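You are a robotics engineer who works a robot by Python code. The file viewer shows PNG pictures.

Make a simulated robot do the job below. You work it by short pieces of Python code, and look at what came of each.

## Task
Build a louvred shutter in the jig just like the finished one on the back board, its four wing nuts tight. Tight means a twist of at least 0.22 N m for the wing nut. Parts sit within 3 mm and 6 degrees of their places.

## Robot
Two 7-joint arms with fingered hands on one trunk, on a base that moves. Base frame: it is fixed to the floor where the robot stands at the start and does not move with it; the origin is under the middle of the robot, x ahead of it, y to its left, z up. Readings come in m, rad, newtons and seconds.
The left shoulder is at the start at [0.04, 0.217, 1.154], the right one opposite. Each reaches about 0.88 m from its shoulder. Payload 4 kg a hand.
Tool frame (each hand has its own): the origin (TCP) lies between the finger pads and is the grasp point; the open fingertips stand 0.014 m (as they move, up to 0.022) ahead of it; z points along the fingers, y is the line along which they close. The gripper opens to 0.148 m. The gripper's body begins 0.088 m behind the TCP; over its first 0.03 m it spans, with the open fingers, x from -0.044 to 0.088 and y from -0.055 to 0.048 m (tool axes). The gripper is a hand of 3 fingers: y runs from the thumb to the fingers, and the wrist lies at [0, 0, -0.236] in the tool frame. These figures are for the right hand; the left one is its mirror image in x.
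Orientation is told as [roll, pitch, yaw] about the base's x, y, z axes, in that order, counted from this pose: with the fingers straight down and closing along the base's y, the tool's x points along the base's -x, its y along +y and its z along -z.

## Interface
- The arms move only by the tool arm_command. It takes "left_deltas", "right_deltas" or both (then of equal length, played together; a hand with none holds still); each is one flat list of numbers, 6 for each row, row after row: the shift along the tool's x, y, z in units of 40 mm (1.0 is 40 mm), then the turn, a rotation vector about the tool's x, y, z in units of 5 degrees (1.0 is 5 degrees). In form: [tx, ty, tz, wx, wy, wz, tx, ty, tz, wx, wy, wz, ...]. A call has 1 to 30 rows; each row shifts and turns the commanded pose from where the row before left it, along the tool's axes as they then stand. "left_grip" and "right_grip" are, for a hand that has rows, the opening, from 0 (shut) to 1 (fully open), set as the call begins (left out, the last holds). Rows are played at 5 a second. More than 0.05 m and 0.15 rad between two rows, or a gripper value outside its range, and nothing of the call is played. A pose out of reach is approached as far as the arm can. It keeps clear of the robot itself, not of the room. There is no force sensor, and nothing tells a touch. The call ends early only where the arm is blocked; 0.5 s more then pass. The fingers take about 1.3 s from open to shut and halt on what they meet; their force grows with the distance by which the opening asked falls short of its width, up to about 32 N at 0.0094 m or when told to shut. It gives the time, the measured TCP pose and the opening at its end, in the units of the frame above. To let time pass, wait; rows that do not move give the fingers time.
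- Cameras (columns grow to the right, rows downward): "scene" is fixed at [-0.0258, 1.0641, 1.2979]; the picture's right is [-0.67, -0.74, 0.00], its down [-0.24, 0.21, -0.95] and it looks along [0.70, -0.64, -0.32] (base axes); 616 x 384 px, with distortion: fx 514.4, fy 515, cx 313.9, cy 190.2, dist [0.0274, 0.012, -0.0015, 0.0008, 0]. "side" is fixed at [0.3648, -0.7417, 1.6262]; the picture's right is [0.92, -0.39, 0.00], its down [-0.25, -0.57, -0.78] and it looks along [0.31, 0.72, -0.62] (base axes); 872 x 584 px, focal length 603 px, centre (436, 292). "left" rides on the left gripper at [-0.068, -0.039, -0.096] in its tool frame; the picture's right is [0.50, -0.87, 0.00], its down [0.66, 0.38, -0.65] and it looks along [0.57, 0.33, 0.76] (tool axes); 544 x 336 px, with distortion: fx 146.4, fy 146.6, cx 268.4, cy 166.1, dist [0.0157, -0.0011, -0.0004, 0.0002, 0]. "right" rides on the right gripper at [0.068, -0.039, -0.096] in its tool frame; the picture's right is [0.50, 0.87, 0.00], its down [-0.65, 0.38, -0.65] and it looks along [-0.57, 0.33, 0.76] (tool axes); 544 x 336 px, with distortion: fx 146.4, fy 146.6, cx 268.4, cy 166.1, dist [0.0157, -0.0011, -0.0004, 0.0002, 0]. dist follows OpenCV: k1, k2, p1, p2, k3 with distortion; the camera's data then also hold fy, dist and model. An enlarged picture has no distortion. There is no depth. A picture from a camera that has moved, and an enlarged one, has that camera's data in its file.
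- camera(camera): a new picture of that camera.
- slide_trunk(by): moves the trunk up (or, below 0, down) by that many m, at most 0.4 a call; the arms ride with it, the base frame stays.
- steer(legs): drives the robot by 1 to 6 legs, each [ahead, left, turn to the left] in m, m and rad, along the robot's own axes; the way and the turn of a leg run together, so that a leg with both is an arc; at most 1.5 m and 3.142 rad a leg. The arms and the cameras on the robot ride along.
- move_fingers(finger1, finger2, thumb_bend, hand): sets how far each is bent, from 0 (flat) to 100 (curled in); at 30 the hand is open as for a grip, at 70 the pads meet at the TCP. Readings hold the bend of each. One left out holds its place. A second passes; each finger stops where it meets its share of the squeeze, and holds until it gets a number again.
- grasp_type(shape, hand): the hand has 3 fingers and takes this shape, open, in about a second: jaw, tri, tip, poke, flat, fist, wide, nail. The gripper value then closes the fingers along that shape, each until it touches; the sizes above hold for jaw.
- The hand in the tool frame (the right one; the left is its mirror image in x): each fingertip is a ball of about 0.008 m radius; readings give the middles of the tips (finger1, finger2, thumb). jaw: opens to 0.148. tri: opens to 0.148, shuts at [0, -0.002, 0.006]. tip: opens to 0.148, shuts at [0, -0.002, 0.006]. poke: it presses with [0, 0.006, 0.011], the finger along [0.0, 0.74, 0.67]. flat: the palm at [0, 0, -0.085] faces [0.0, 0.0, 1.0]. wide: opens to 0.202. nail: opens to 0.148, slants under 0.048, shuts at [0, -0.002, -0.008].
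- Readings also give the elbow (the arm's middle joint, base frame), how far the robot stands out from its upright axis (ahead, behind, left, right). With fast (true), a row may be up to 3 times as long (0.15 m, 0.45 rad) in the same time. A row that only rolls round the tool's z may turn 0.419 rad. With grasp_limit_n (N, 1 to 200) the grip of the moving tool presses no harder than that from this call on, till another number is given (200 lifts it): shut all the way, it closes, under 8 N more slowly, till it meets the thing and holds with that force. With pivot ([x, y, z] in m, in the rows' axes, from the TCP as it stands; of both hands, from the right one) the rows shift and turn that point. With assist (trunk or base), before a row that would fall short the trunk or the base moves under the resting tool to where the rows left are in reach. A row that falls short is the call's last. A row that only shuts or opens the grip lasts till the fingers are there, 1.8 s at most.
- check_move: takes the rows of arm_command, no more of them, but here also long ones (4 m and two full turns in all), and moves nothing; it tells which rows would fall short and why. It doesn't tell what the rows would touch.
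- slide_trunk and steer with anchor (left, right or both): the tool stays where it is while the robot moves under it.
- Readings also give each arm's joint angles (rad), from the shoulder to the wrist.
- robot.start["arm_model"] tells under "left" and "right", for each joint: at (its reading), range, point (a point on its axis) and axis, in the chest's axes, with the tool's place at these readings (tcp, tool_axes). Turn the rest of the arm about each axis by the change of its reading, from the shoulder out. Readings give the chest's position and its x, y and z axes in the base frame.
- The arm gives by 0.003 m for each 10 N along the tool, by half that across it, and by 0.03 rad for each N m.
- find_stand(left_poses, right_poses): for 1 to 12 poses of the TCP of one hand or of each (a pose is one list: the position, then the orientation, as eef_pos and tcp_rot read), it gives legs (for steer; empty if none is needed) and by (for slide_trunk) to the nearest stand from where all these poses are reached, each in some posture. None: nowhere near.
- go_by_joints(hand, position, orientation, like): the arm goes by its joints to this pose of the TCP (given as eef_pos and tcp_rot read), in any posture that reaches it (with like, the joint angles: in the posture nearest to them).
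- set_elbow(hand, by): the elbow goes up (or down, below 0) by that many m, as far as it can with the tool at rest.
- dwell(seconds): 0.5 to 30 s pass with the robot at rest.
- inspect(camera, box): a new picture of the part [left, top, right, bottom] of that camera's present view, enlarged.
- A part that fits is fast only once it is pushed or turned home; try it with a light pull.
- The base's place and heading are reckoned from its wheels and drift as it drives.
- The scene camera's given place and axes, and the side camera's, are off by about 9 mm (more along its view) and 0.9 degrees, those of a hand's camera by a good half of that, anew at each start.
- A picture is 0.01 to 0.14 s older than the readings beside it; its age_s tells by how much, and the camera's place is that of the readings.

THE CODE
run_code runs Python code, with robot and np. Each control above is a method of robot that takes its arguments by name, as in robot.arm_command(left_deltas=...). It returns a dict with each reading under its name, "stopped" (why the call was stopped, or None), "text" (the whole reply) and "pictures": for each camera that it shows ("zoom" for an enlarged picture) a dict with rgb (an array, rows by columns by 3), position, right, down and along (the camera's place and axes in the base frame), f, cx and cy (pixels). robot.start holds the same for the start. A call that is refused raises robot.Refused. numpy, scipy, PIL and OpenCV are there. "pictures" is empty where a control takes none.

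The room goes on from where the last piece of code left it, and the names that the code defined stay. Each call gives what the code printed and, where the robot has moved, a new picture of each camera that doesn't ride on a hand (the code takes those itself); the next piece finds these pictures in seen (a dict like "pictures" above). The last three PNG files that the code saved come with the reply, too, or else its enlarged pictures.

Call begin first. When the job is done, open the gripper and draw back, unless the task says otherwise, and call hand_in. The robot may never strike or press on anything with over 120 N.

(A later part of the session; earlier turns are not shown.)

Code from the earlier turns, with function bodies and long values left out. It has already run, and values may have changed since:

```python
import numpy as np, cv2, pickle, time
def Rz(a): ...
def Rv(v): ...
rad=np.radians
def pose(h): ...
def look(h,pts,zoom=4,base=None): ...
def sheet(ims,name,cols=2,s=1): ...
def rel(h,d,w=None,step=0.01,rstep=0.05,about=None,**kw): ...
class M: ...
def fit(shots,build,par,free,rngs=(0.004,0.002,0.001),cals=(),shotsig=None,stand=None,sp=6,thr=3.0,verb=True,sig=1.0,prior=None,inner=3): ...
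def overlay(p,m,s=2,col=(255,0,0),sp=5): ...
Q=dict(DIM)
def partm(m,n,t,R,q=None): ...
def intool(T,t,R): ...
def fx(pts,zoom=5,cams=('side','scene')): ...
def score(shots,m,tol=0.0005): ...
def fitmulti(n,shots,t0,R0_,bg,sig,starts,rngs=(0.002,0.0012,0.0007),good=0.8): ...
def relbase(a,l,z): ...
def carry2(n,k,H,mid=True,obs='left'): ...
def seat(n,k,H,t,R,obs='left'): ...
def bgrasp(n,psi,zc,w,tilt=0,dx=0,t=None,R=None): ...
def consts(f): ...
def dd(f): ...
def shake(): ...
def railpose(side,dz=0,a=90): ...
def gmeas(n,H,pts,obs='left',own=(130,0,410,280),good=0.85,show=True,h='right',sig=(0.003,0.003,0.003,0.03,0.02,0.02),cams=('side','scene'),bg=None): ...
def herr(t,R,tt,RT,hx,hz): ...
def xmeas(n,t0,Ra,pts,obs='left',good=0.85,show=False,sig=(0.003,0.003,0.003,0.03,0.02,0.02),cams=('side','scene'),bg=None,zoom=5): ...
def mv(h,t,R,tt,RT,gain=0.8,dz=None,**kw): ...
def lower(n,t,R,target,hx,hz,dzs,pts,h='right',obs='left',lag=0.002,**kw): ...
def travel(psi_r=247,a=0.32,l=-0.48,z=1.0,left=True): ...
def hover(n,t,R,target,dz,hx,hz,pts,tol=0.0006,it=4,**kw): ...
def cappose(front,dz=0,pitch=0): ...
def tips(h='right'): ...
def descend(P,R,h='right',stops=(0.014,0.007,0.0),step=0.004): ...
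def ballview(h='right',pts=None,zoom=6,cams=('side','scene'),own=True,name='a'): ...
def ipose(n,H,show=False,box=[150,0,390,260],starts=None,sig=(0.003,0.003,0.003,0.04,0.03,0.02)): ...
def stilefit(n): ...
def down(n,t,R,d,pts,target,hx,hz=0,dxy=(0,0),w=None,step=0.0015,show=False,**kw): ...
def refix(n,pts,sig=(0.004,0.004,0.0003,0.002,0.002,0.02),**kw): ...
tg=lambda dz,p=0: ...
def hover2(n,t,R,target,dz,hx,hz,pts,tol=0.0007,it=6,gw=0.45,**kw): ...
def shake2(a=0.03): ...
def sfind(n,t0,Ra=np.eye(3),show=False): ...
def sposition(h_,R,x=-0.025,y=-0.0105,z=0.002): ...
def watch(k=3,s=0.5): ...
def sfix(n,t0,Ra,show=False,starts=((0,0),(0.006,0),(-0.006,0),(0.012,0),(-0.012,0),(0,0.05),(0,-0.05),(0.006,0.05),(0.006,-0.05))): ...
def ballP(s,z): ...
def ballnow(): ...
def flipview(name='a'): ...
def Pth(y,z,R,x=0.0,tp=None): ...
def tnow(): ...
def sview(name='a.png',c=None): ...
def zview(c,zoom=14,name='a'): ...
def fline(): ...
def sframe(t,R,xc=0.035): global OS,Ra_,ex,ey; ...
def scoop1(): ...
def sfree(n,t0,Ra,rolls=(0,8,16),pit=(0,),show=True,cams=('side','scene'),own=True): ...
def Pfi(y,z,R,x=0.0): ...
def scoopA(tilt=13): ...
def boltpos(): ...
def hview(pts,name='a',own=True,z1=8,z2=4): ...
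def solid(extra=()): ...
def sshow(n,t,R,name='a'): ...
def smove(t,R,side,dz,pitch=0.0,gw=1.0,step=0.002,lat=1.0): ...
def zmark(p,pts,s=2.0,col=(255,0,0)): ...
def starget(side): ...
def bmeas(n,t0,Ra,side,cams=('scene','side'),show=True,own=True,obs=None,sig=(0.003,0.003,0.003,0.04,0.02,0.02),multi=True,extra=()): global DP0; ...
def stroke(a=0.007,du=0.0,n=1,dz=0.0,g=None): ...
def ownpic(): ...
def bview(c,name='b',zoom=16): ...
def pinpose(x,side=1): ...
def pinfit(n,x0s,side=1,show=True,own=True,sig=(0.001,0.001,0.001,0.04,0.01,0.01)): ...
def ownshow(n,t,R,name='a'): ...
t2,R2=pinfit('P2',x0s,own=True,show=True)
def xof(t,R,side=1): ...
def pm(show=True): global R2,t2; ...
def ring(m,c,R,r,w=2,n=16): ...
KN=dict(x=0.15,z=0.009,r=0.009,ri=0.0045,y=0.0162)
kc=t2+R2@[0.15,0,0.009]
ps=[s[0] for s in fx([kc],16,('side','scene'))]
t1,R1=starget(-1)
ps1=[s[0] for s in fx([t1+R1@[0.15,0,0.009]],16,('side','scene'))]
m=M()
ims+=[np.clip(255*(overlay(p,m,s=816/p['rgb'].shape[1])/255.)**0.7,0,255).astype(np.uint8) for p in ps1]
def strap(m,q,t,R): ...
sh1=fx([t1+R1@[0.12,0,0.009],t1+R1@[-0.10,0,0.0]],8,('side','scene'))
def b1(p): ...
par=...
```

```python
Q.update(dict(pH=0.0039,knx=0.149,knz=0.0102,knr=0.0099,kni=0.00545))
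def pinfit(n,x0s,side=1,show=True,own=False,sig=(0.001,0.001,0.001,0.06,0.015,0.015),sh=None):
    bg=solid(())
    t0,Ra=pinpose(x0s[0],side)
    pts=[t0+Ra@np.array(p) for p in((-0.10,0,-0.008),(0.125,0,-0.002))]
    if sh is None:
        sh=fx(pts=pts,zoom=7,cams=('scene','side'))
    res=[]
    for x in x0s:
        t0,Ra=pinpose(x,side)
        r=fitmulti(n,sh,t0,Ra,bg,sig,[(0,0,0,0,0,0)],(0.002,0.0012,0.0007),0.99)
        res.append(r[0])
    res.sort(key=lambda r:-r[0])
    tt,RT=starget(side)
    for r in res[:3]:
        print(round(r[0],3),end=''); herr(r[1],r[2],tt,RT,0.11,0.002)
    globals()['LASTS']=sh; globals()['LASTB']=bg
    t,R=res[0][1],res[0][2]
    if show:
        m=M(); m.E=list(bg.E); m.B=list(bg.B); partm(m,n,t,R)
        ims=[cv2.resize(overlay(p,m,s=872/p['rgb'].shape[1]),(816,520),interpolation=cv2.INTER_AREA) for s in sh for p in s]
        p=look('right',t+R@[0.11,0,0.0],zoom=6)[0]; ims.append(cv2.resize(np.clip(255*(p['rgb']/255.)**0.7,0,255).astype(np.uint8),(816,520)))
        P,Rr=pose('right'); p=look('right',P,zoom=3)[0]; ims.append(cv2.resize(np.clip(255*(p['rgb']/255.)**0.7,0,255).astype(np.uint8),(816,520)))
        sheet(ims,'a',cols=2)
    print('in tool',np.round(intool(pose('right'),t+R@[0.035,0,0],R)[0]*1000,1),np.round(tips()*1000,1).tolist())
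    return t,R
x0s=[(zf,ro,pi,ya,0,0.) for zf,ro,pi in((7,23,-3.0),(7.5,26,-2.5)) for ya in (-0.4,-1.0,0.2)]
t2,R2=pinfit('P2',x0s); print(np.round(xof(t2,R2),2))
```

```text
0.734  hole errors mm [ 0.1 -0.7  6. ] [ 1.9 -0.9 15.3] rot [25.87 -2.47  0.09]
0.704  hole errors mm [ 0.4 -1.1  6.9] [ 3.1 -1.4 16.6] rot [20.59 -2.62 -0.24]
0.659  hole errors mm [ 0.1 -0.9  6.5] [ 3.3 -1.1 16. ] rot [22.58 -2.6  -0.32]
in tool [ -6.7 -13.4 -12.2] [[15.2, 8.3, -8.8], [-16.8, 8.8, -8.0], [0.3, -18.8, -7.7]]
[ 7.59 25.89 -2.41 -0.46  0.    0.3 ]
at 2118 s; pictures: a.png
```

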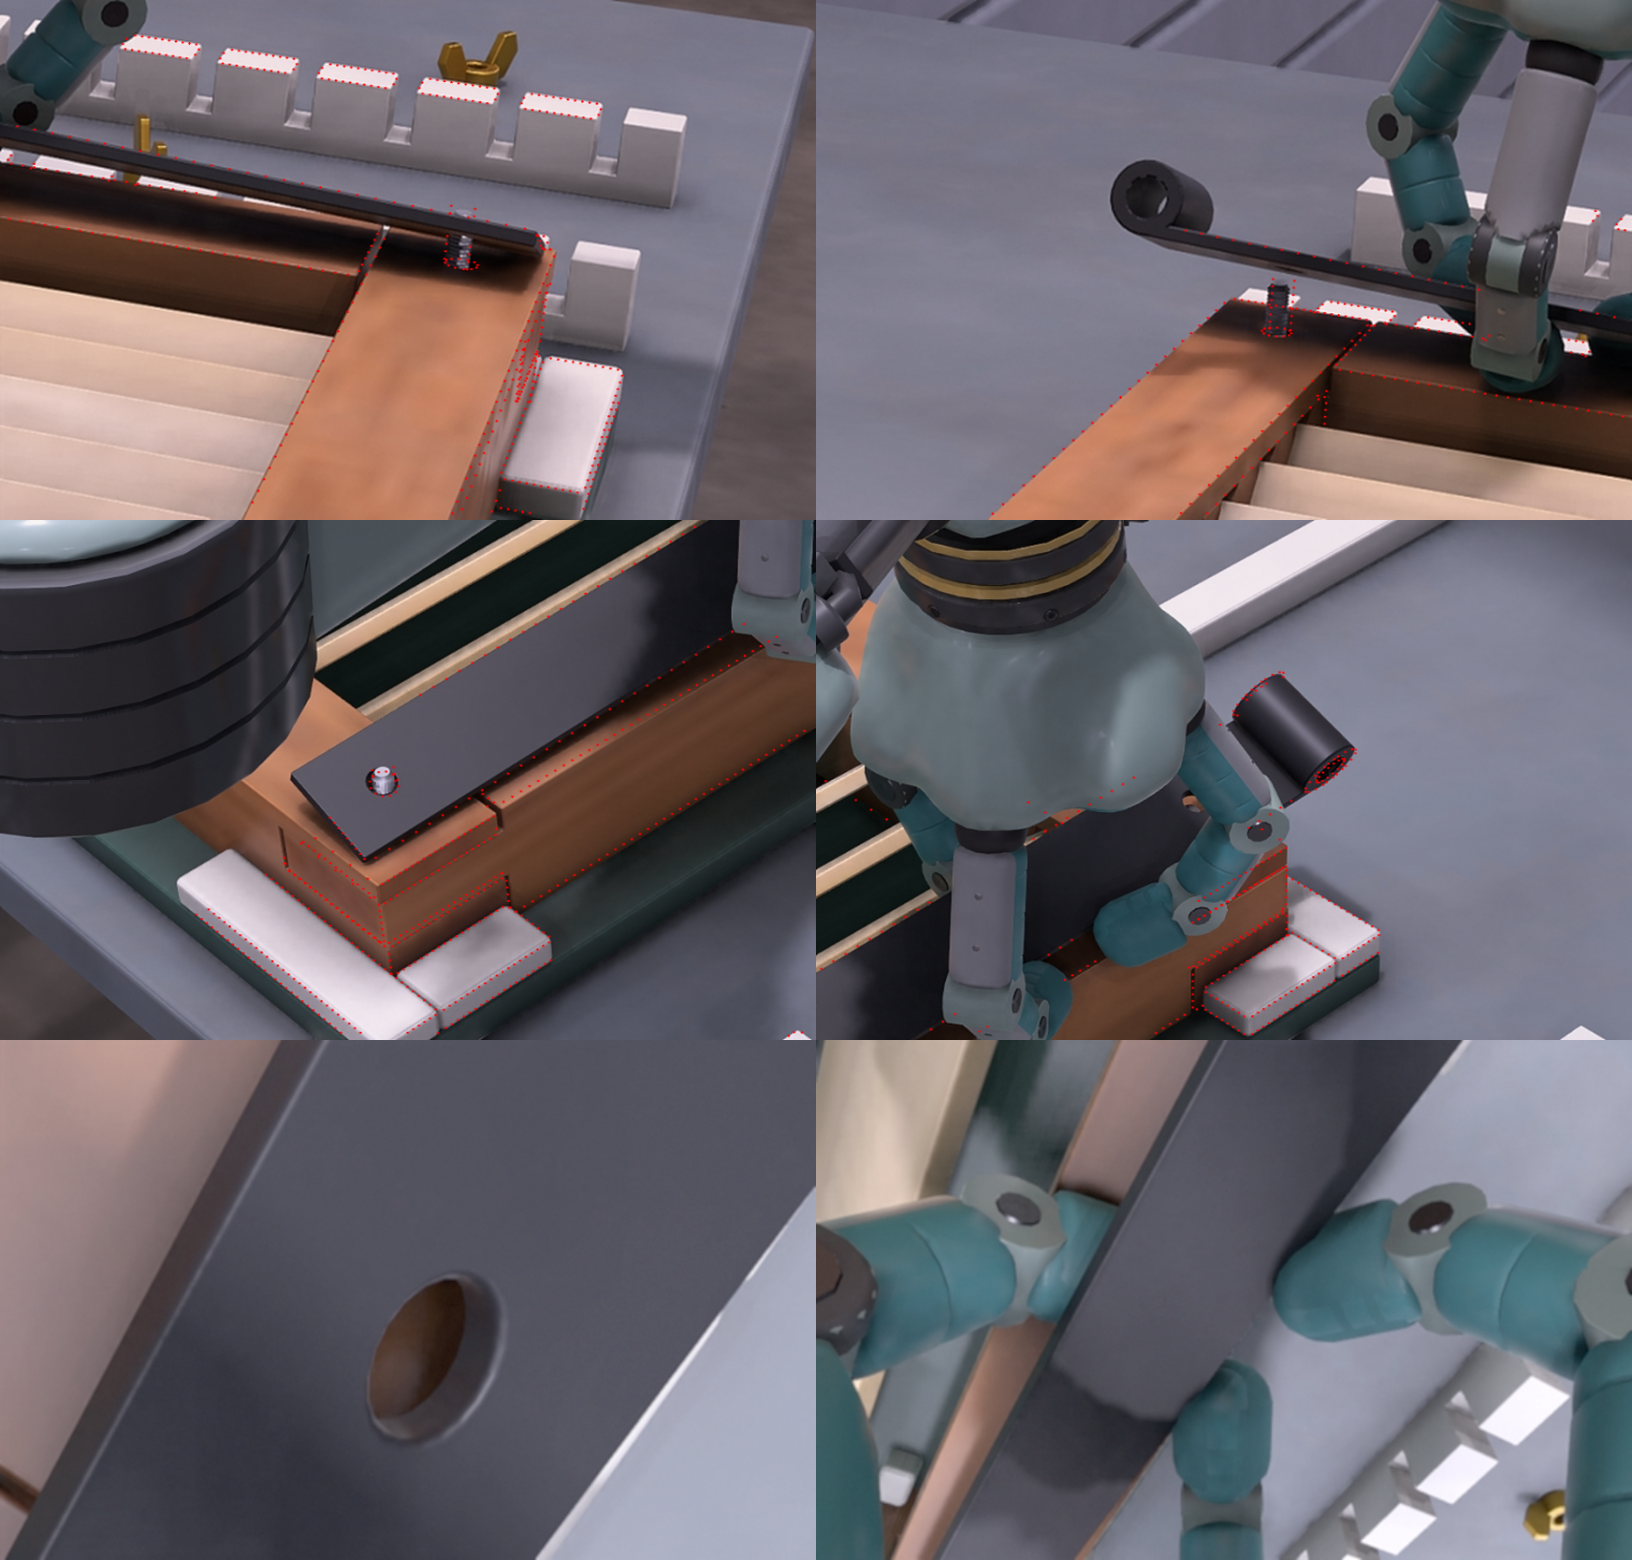

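```python
def pm(show=True):
    global t2,R2
    zf,ro,pi,ya,_,_=xof(t2,R2)
    x0s=[(zf+dz,ro+dr,pi+dp,ya+dy,0,0.) for dz,dr,dp in((0,0,0),(0,1,0.8),(-0.7,-3,1.2),(-1.5,-6,1.8)) for dy in (0,-0.5,0.5)]
    t2,R2=pinfit('P2',x0s,show=show)
    print(np.round(xof(t2,R2),2))
stroke(a=0.005,du=-0.0024,g=0.027/0.148)
pm()
```

```text
0.523  hole errors mm [-1.3  0.4  5.4] [-1.5  0.2 12.5] rot [28.58 -1.81  0.49]
0.496  hole errors mm [-0.6 -0.   5.7] [ 0.8 -0.3 16.2] rot [24.87 -2.76  0.24]
0.44  hole errors mm [-1.3  0.4  5.4] [ 1.1  0.2 15.6] rot [26.83 -2.77  0.  ]
in tool [ -5.  -12.4 -10.5] [[18.1, 9.6, -9.0], [-18.1, 10.1, -9.4], [-0.3, -21.0, -7.9]]
[ 6.92 28.59 -1.86  0.03  0.    0.3 ]
at 2122 s; pictures: scene, side, a.png
```

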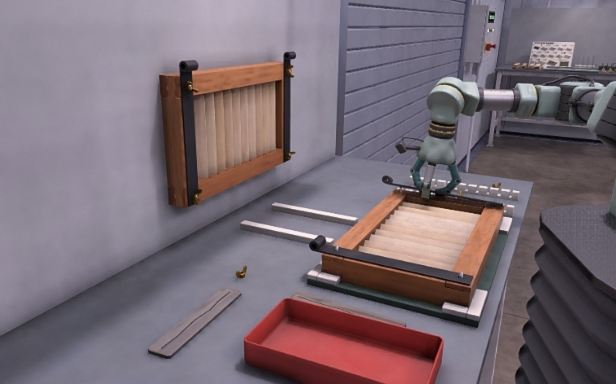

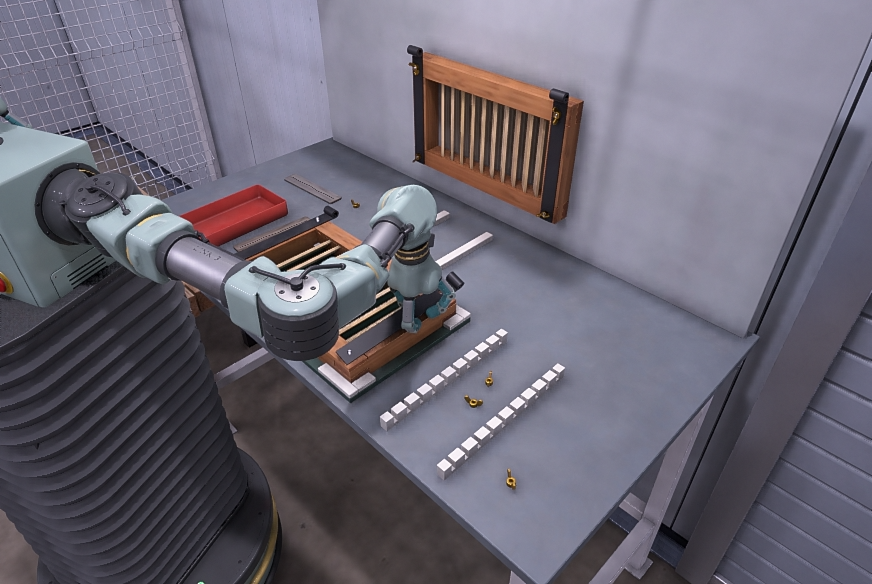

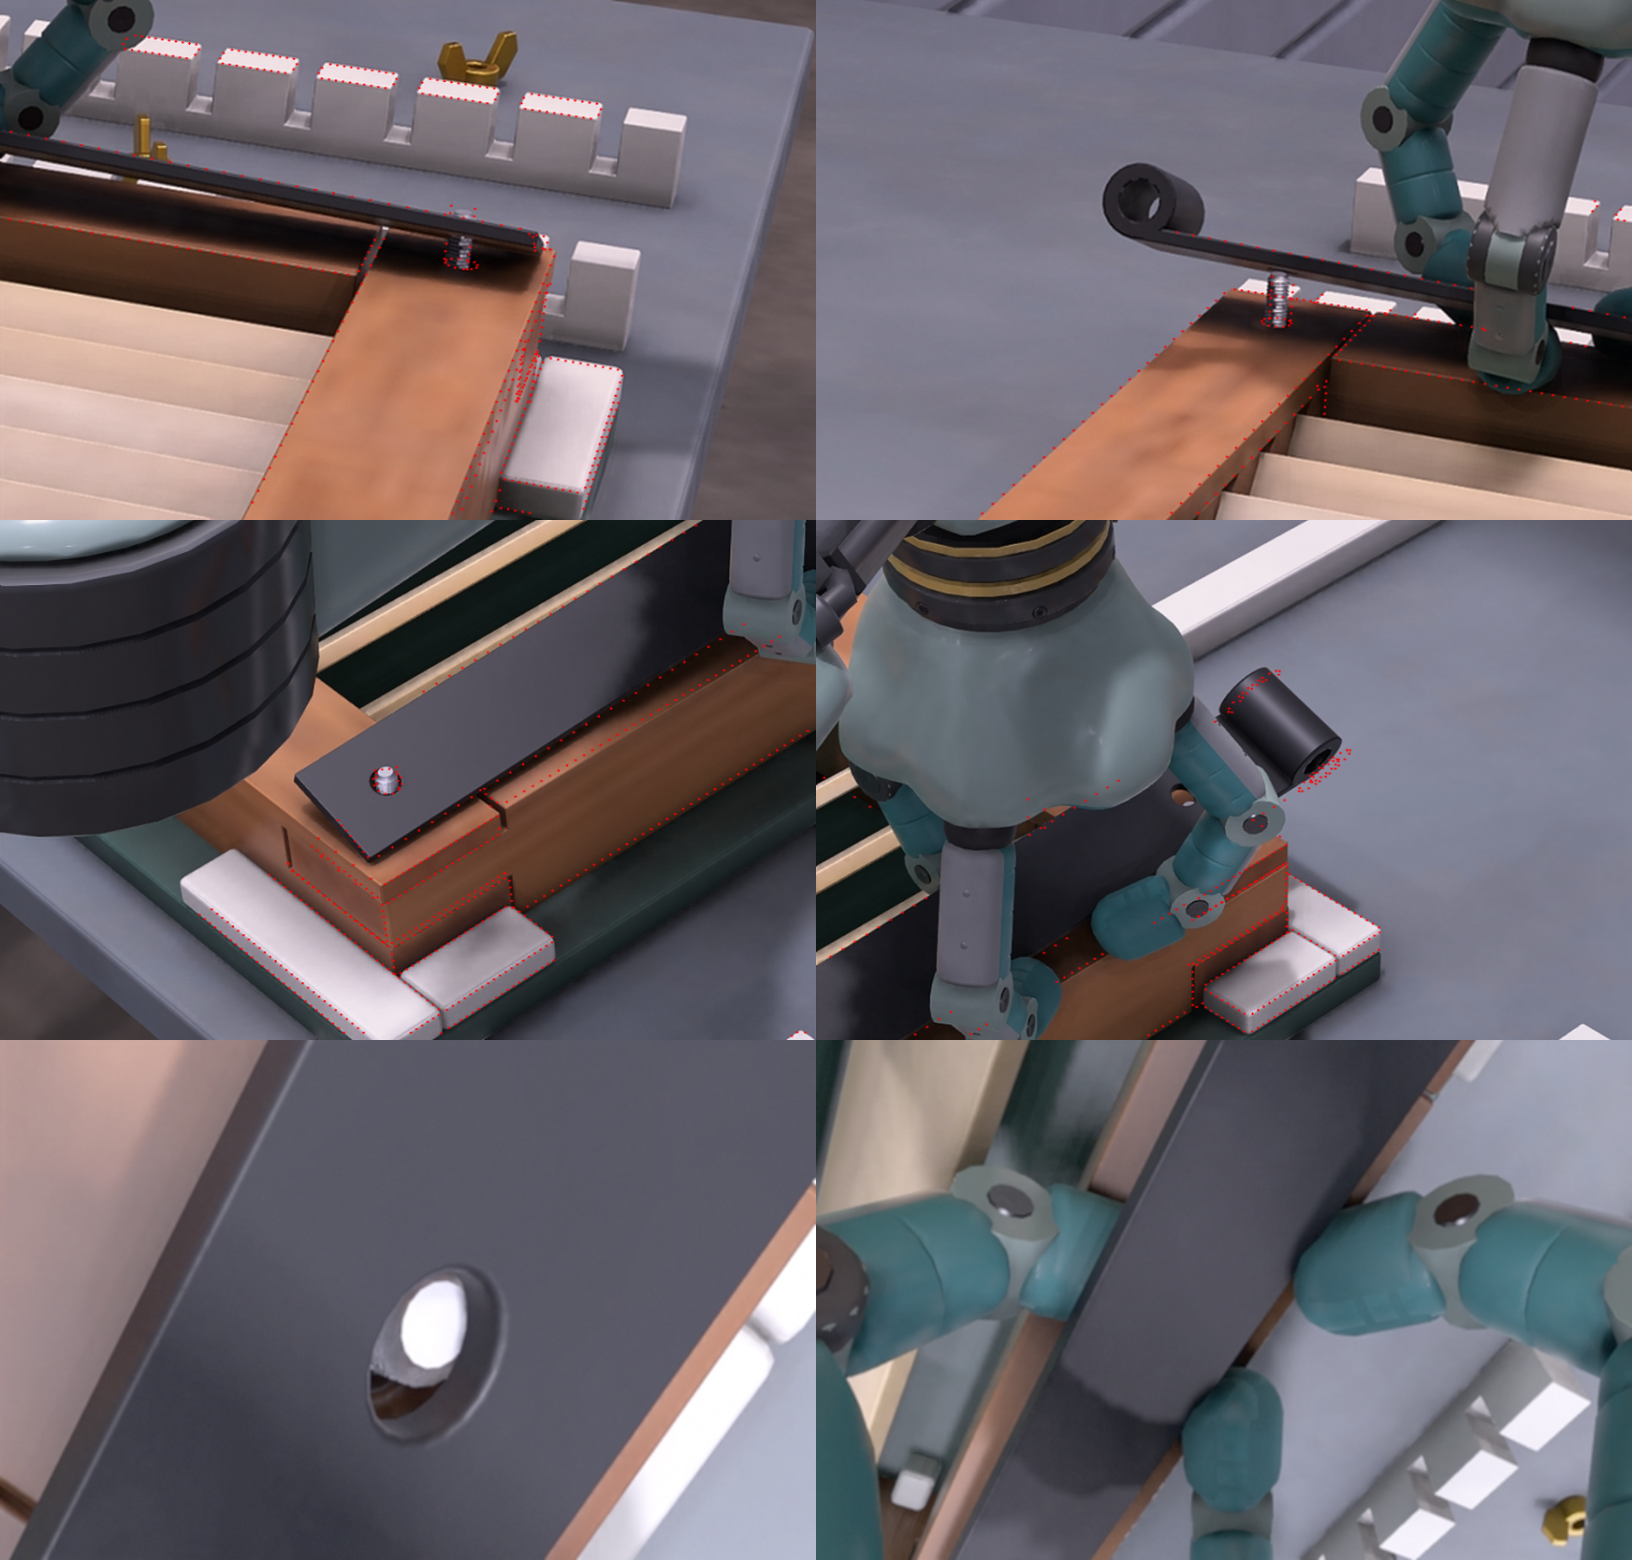

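```python
x0s=[(7.5,ro,pi,ya,0,dv) for ro,pi in((26,-2.4),(24,-2.2)) for ya in (0.3,0.6,1.0) for dv in(-0.7,)]
t2,R2=pinfit('P2',x0s,sh=LASTS,show=True); print(np.round(xof(t2,R2),2))
```

```text
0.751  hole errors mm [ 0.7 -1.4  7.2] [-1.7 -1.6 14.8] rot [20.09 -1.87  0.97]
0.742  hole errors mm [ 0.2 -0.6  5.9] [-2.7 -0.7 13.8] rot [25.01 -1.86  1.21]
0.726  hole errors mm [ 0.5 -0.9  6.5] [-2.1 -1.1 14.2] rot [22.59 -1.86  1.05]
in tool [ -6.6 -11.6 -12.6] [[18.1, 9.6, -9.0], [-18.1, 10.1, -9.4], [-0.3, -21.0, -7.9]]
[ 8.68 20.09 -2.    0.62  0.    0.3 ]
at 2122 s; pictures: a.png
```

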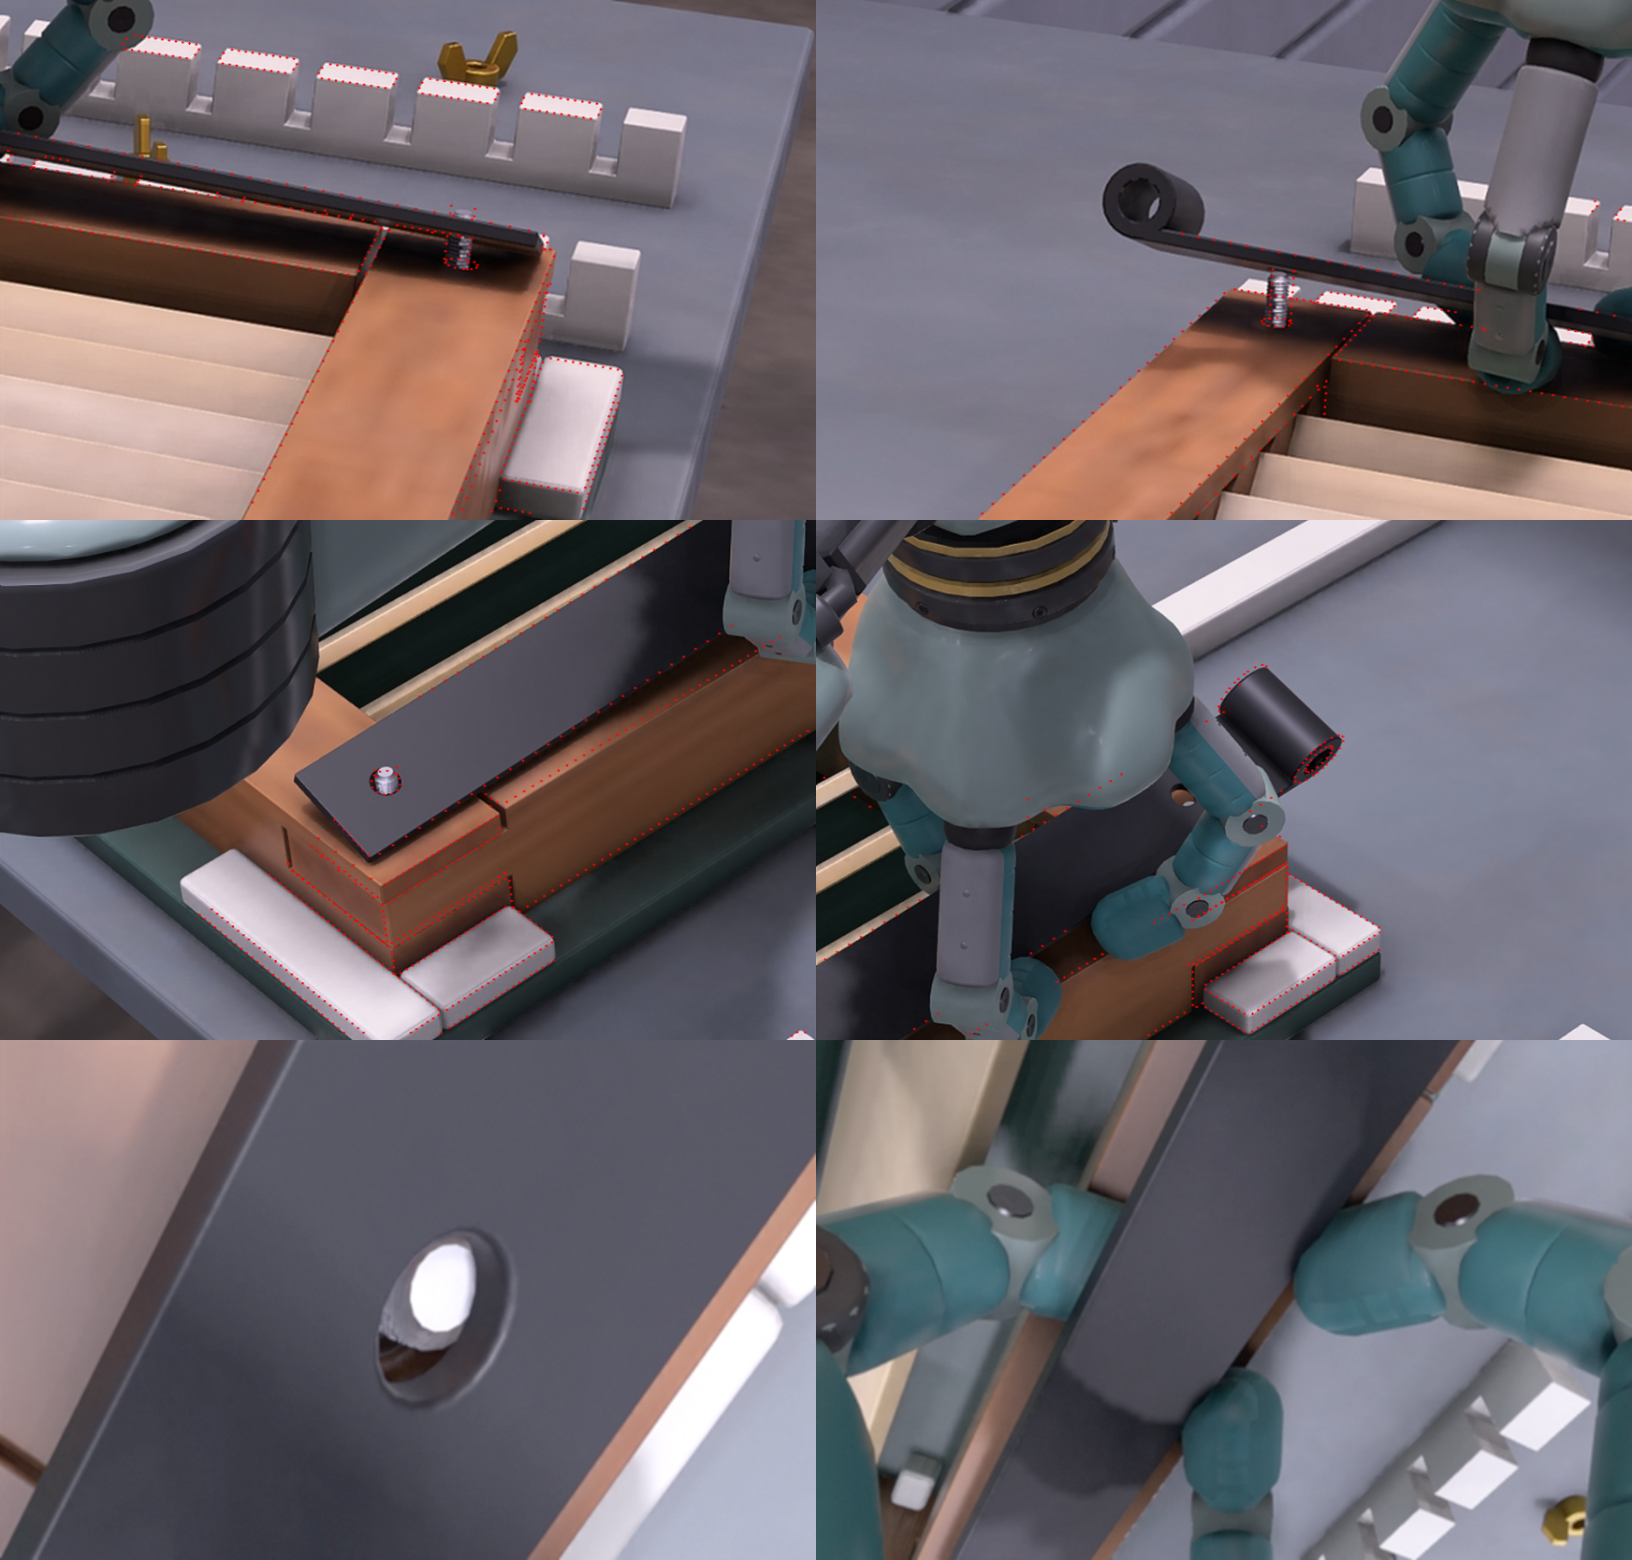

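```python
rel('right',[0.0015,0.003,0],step=0.001,settle=3)
x0s=[(7.5,ro,pi,ya,0,dv) for ro,pi in((25,-1.9),(22,-1.2)) for ya in (0.,0.4) for dv in(-0.5,0.6)]
t2,R2=pinfit('P2',x0s,show=True); print(np.round(xof(t2,R2),2))
```

```text
0.733  hole errors mm [0.6 0.  6.6] [-0.6 -0.1 13.3] rot [22.95 -1.66  0.66]
0.732  hole errors mm [0.5 0.2 6.6] [-0.8  0.1 13.2] rot [23.06 -1.63  0.68]
0.712  hole errors mm [ 0.2 -0.2  6. ] [-0.6 -0.3 13.1] rot [25.33 -1.77  0.61]
in tool [ -8.8 -11.5  -9.8] [[17.4, 10.0, -8.4], [-17.8, 9.6, -8.7], [0.5, -19.5, -8.7]]
[ 8.16 22.95 -1.74  0.31  0.    0.3 ]
at 2123 s; pictures: scene, side, a.png
```

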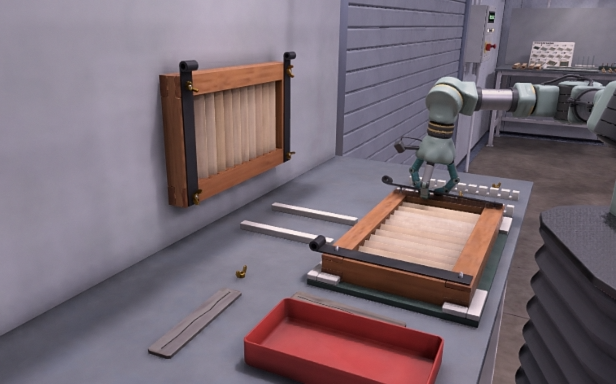

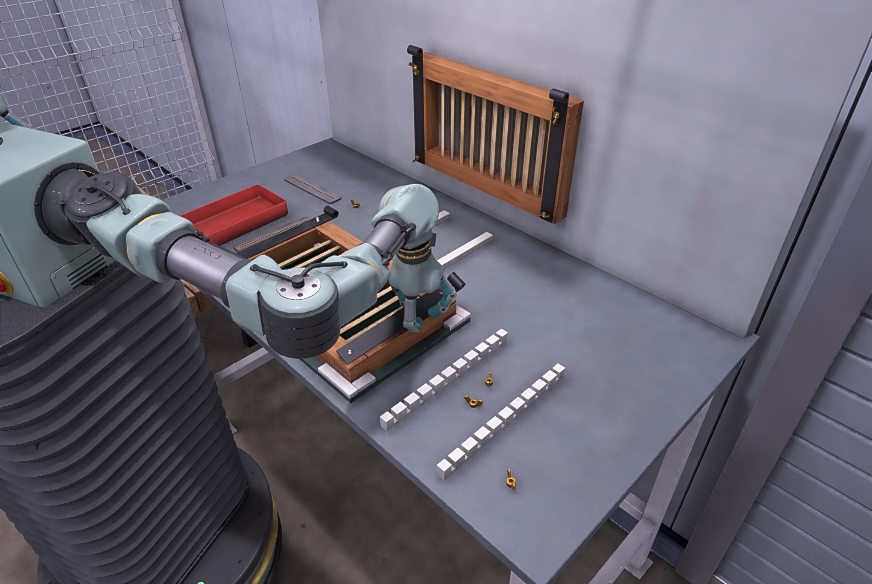

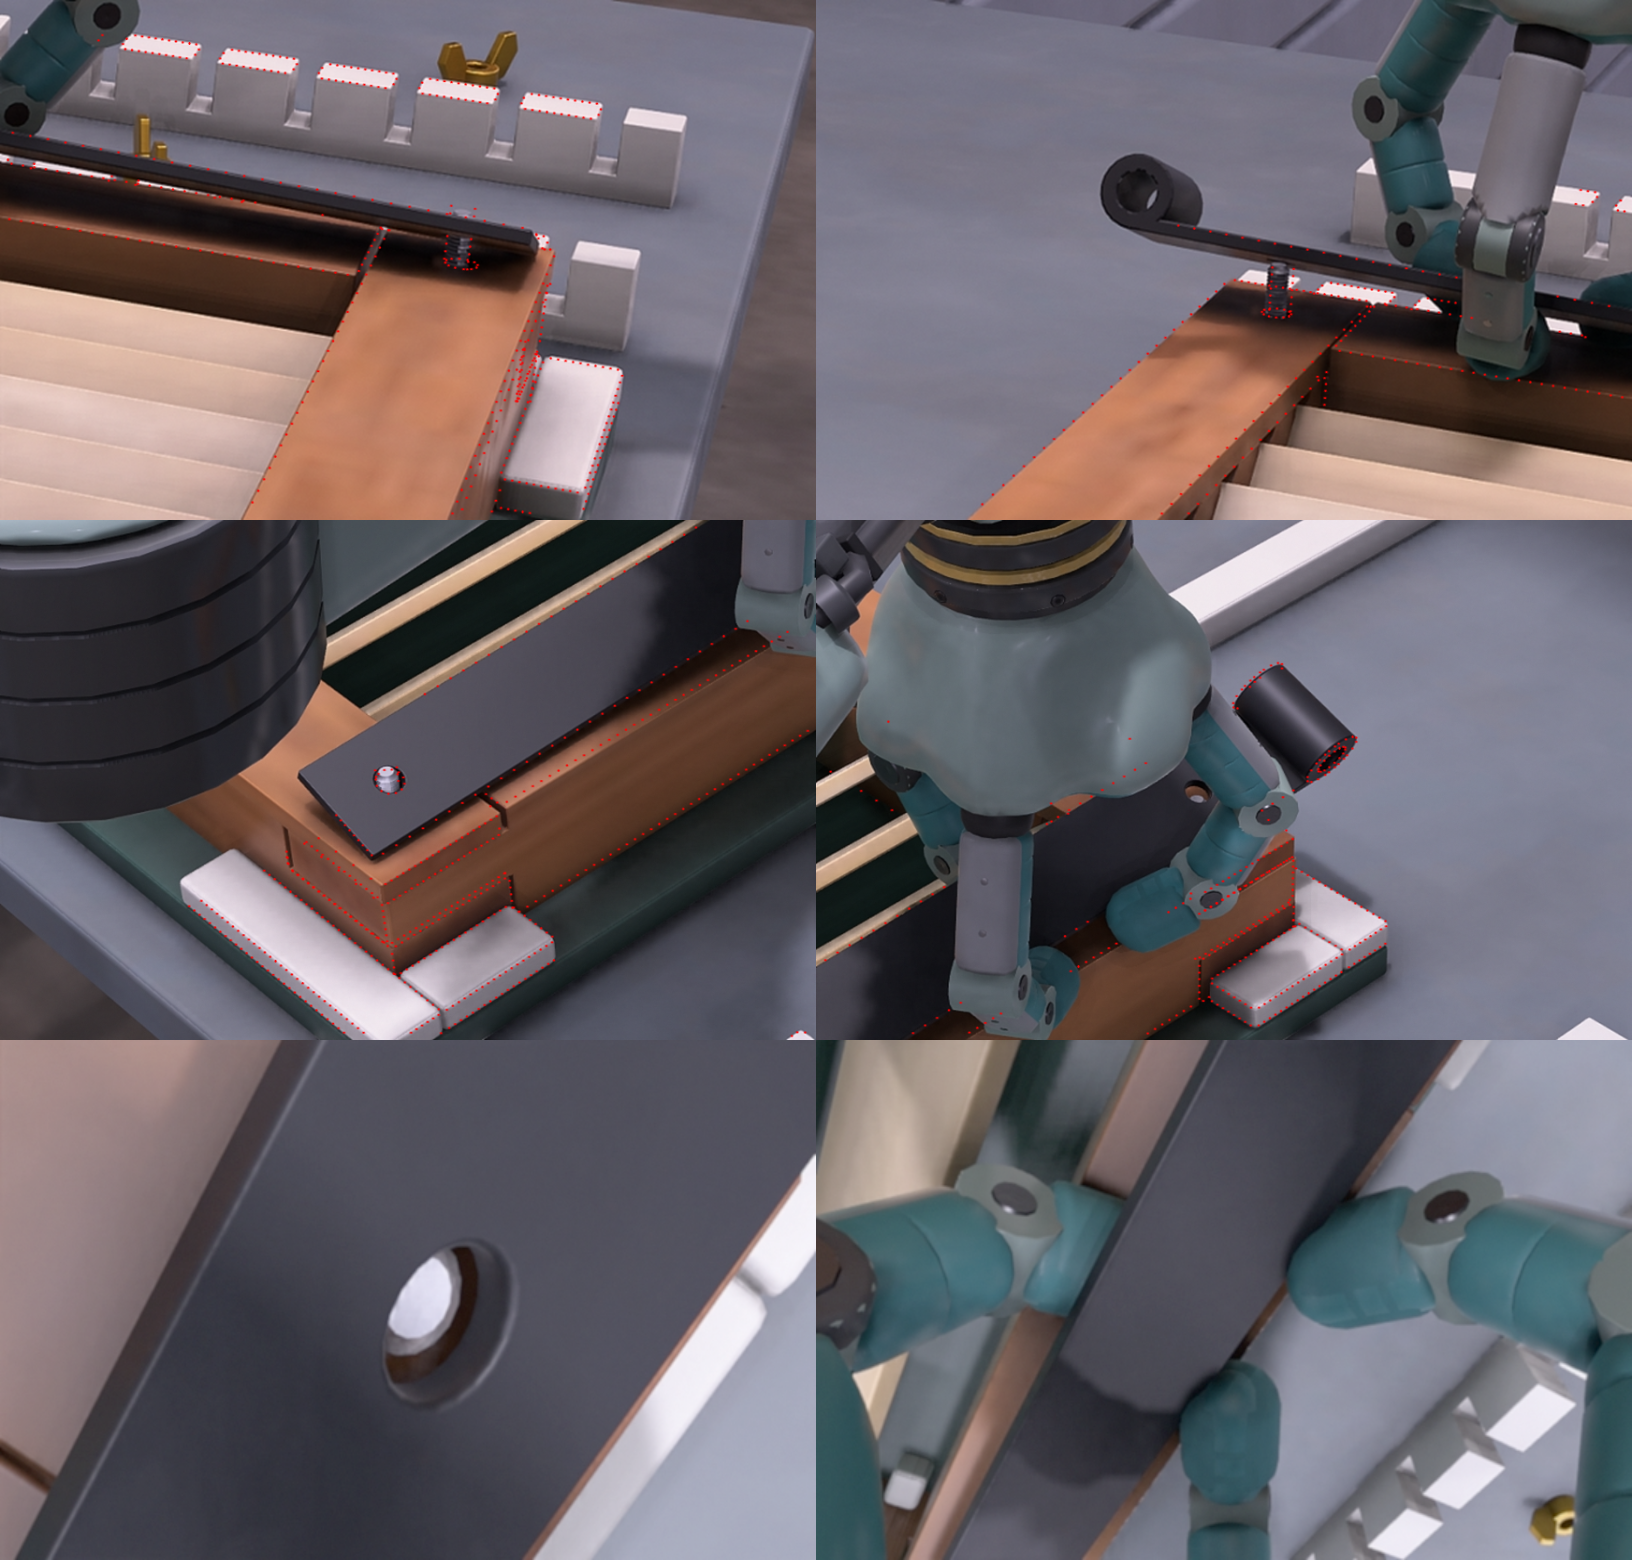

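```python
stroke(a=0.005,du=-0.0008,g=0.032/0.148)
rel('right',[0,0.002,0],step=0.001,settle=2)
x0s=[(7.5,ro,pi,ya,0,dv) for ro,pi in((24,-1.4),(22,-0.6)) for ya in (-0.2,0.3,0.7) for dv in(0,)]
t2,R2=pinfit('P2',x0s,show=True); print(np.round(xof(t2,R2),2))
```

```text
0.767  hole errors mm [ 0.5 -0.9  7.4] [ 2.9 -1.  12.4] rot [20.25 -1.39 -0.37]
0.656  hole errors mm [-0.1  0.6  6.8] [-0.3  0.6  8.7] rot [20.16 -0.47  0.14]
0.626  hole errors mm [0.5 0.1 7.3] [-1.6  0.1  7.6] rot [19.45  0.02  0.57]
in tool [-10.8 -10.1  -9.2] [[20.7, 12.0, -8.3], [-22.0, 11.8, -8.2], [0.1, -24.5, -7.6]]
[ 8.93 20.26 -1.29 -0.6   0.    0.3 ]
at 2128 s; pictures: scene, side, a.png
```

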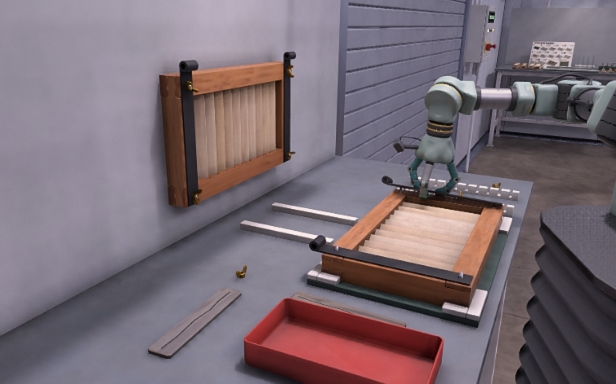

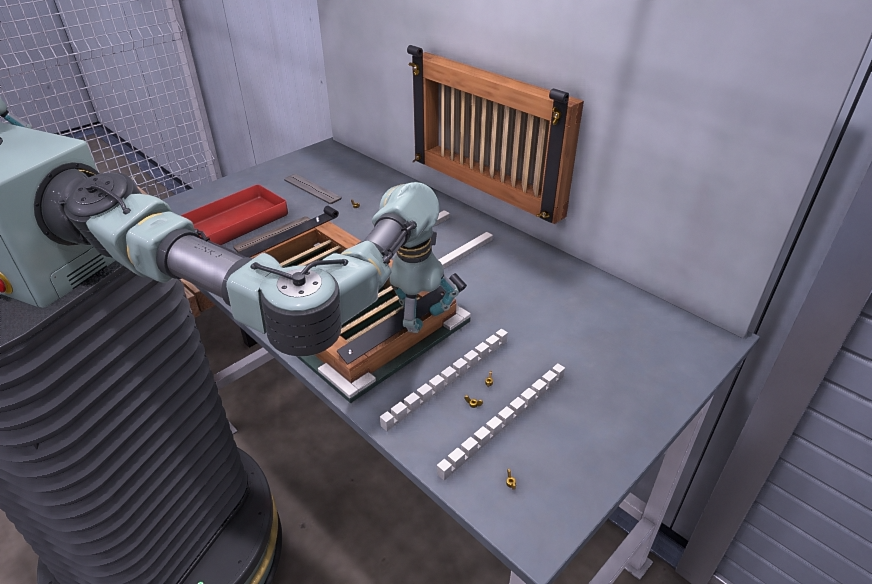

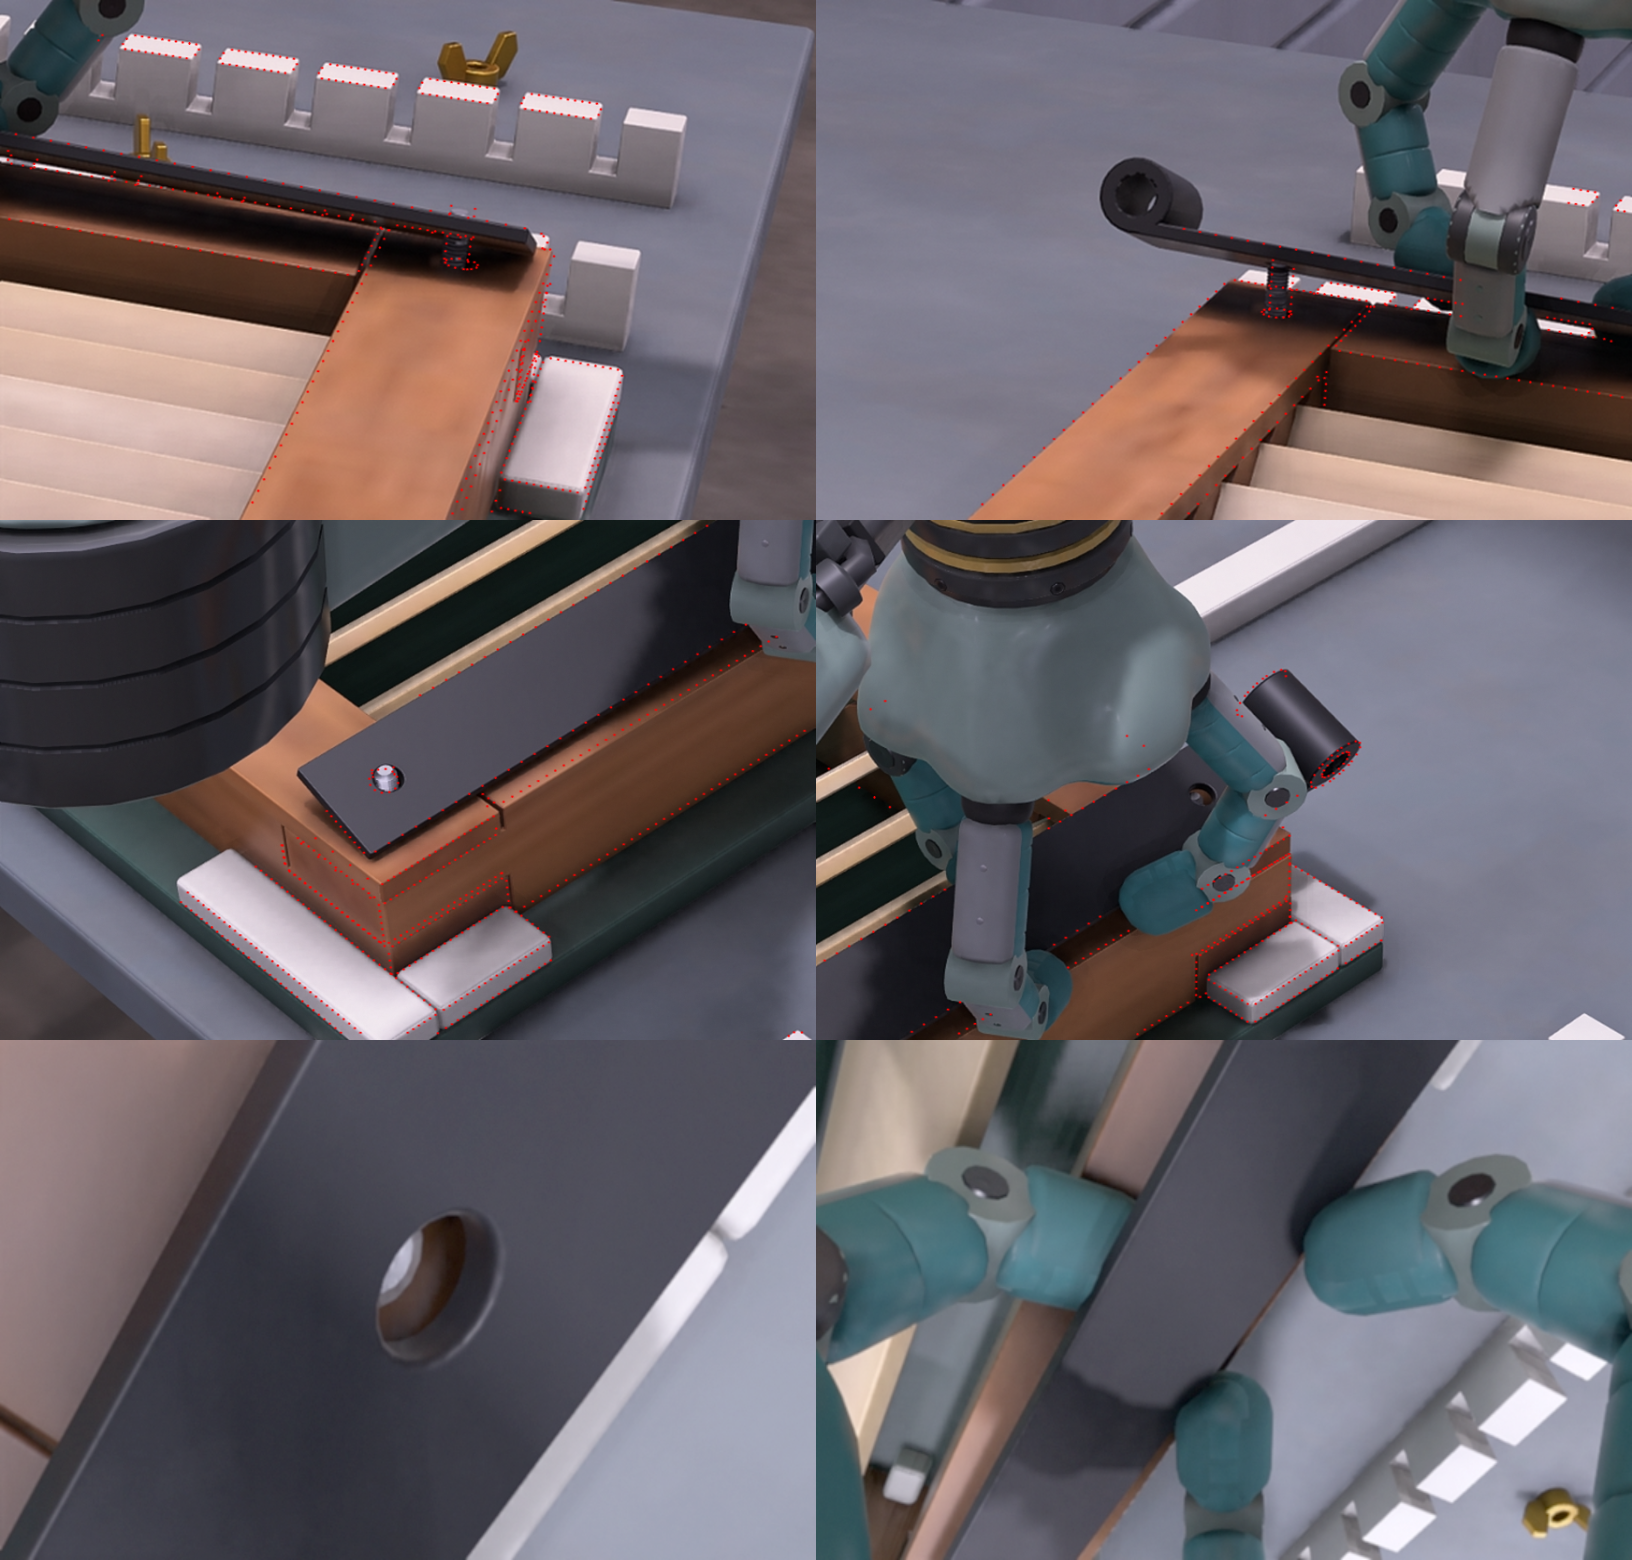

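```python
rel('right',[-0.0018,-0.001,0],step=0.0006,settle=3)
x0s=[(8,ro,pi,ya,0,dv) for ro,pi in((22,-1.2),(20,-0.5)) for ya in (-0.4,0.,0.4) for dv in(0,)]
t2,R2=pinfit('P2',x0s,show=True); print(np.round(xof(t2,R2),2))
```

```text
0.709  hole errors mm [0.5 0.2 7.6] [ 0.6  0.1 11.5] rot [20.38 -1.02  0.16]
0.689  hole errors mm [-1.4  1.5  5.4] [-1.7  1.4  8.7] rot [20.95 -0.82  0.23]
0.677  hole errors mm [0.7 0.1 7.7] [-0.2  0.1 10.8] rot [19.77 -0.78  0.36]
in tool [-10.8 -10.1  -9.7] [[20.7, 12.0, -8.3], [-20.0, 11.9, -8.5], [0.1, -24.5, -7.6]]
[ 9.1  20.38 -1.02 -0.02  0.    0.3 ]
at 2130 s; pictures: scene, side, a.png
```

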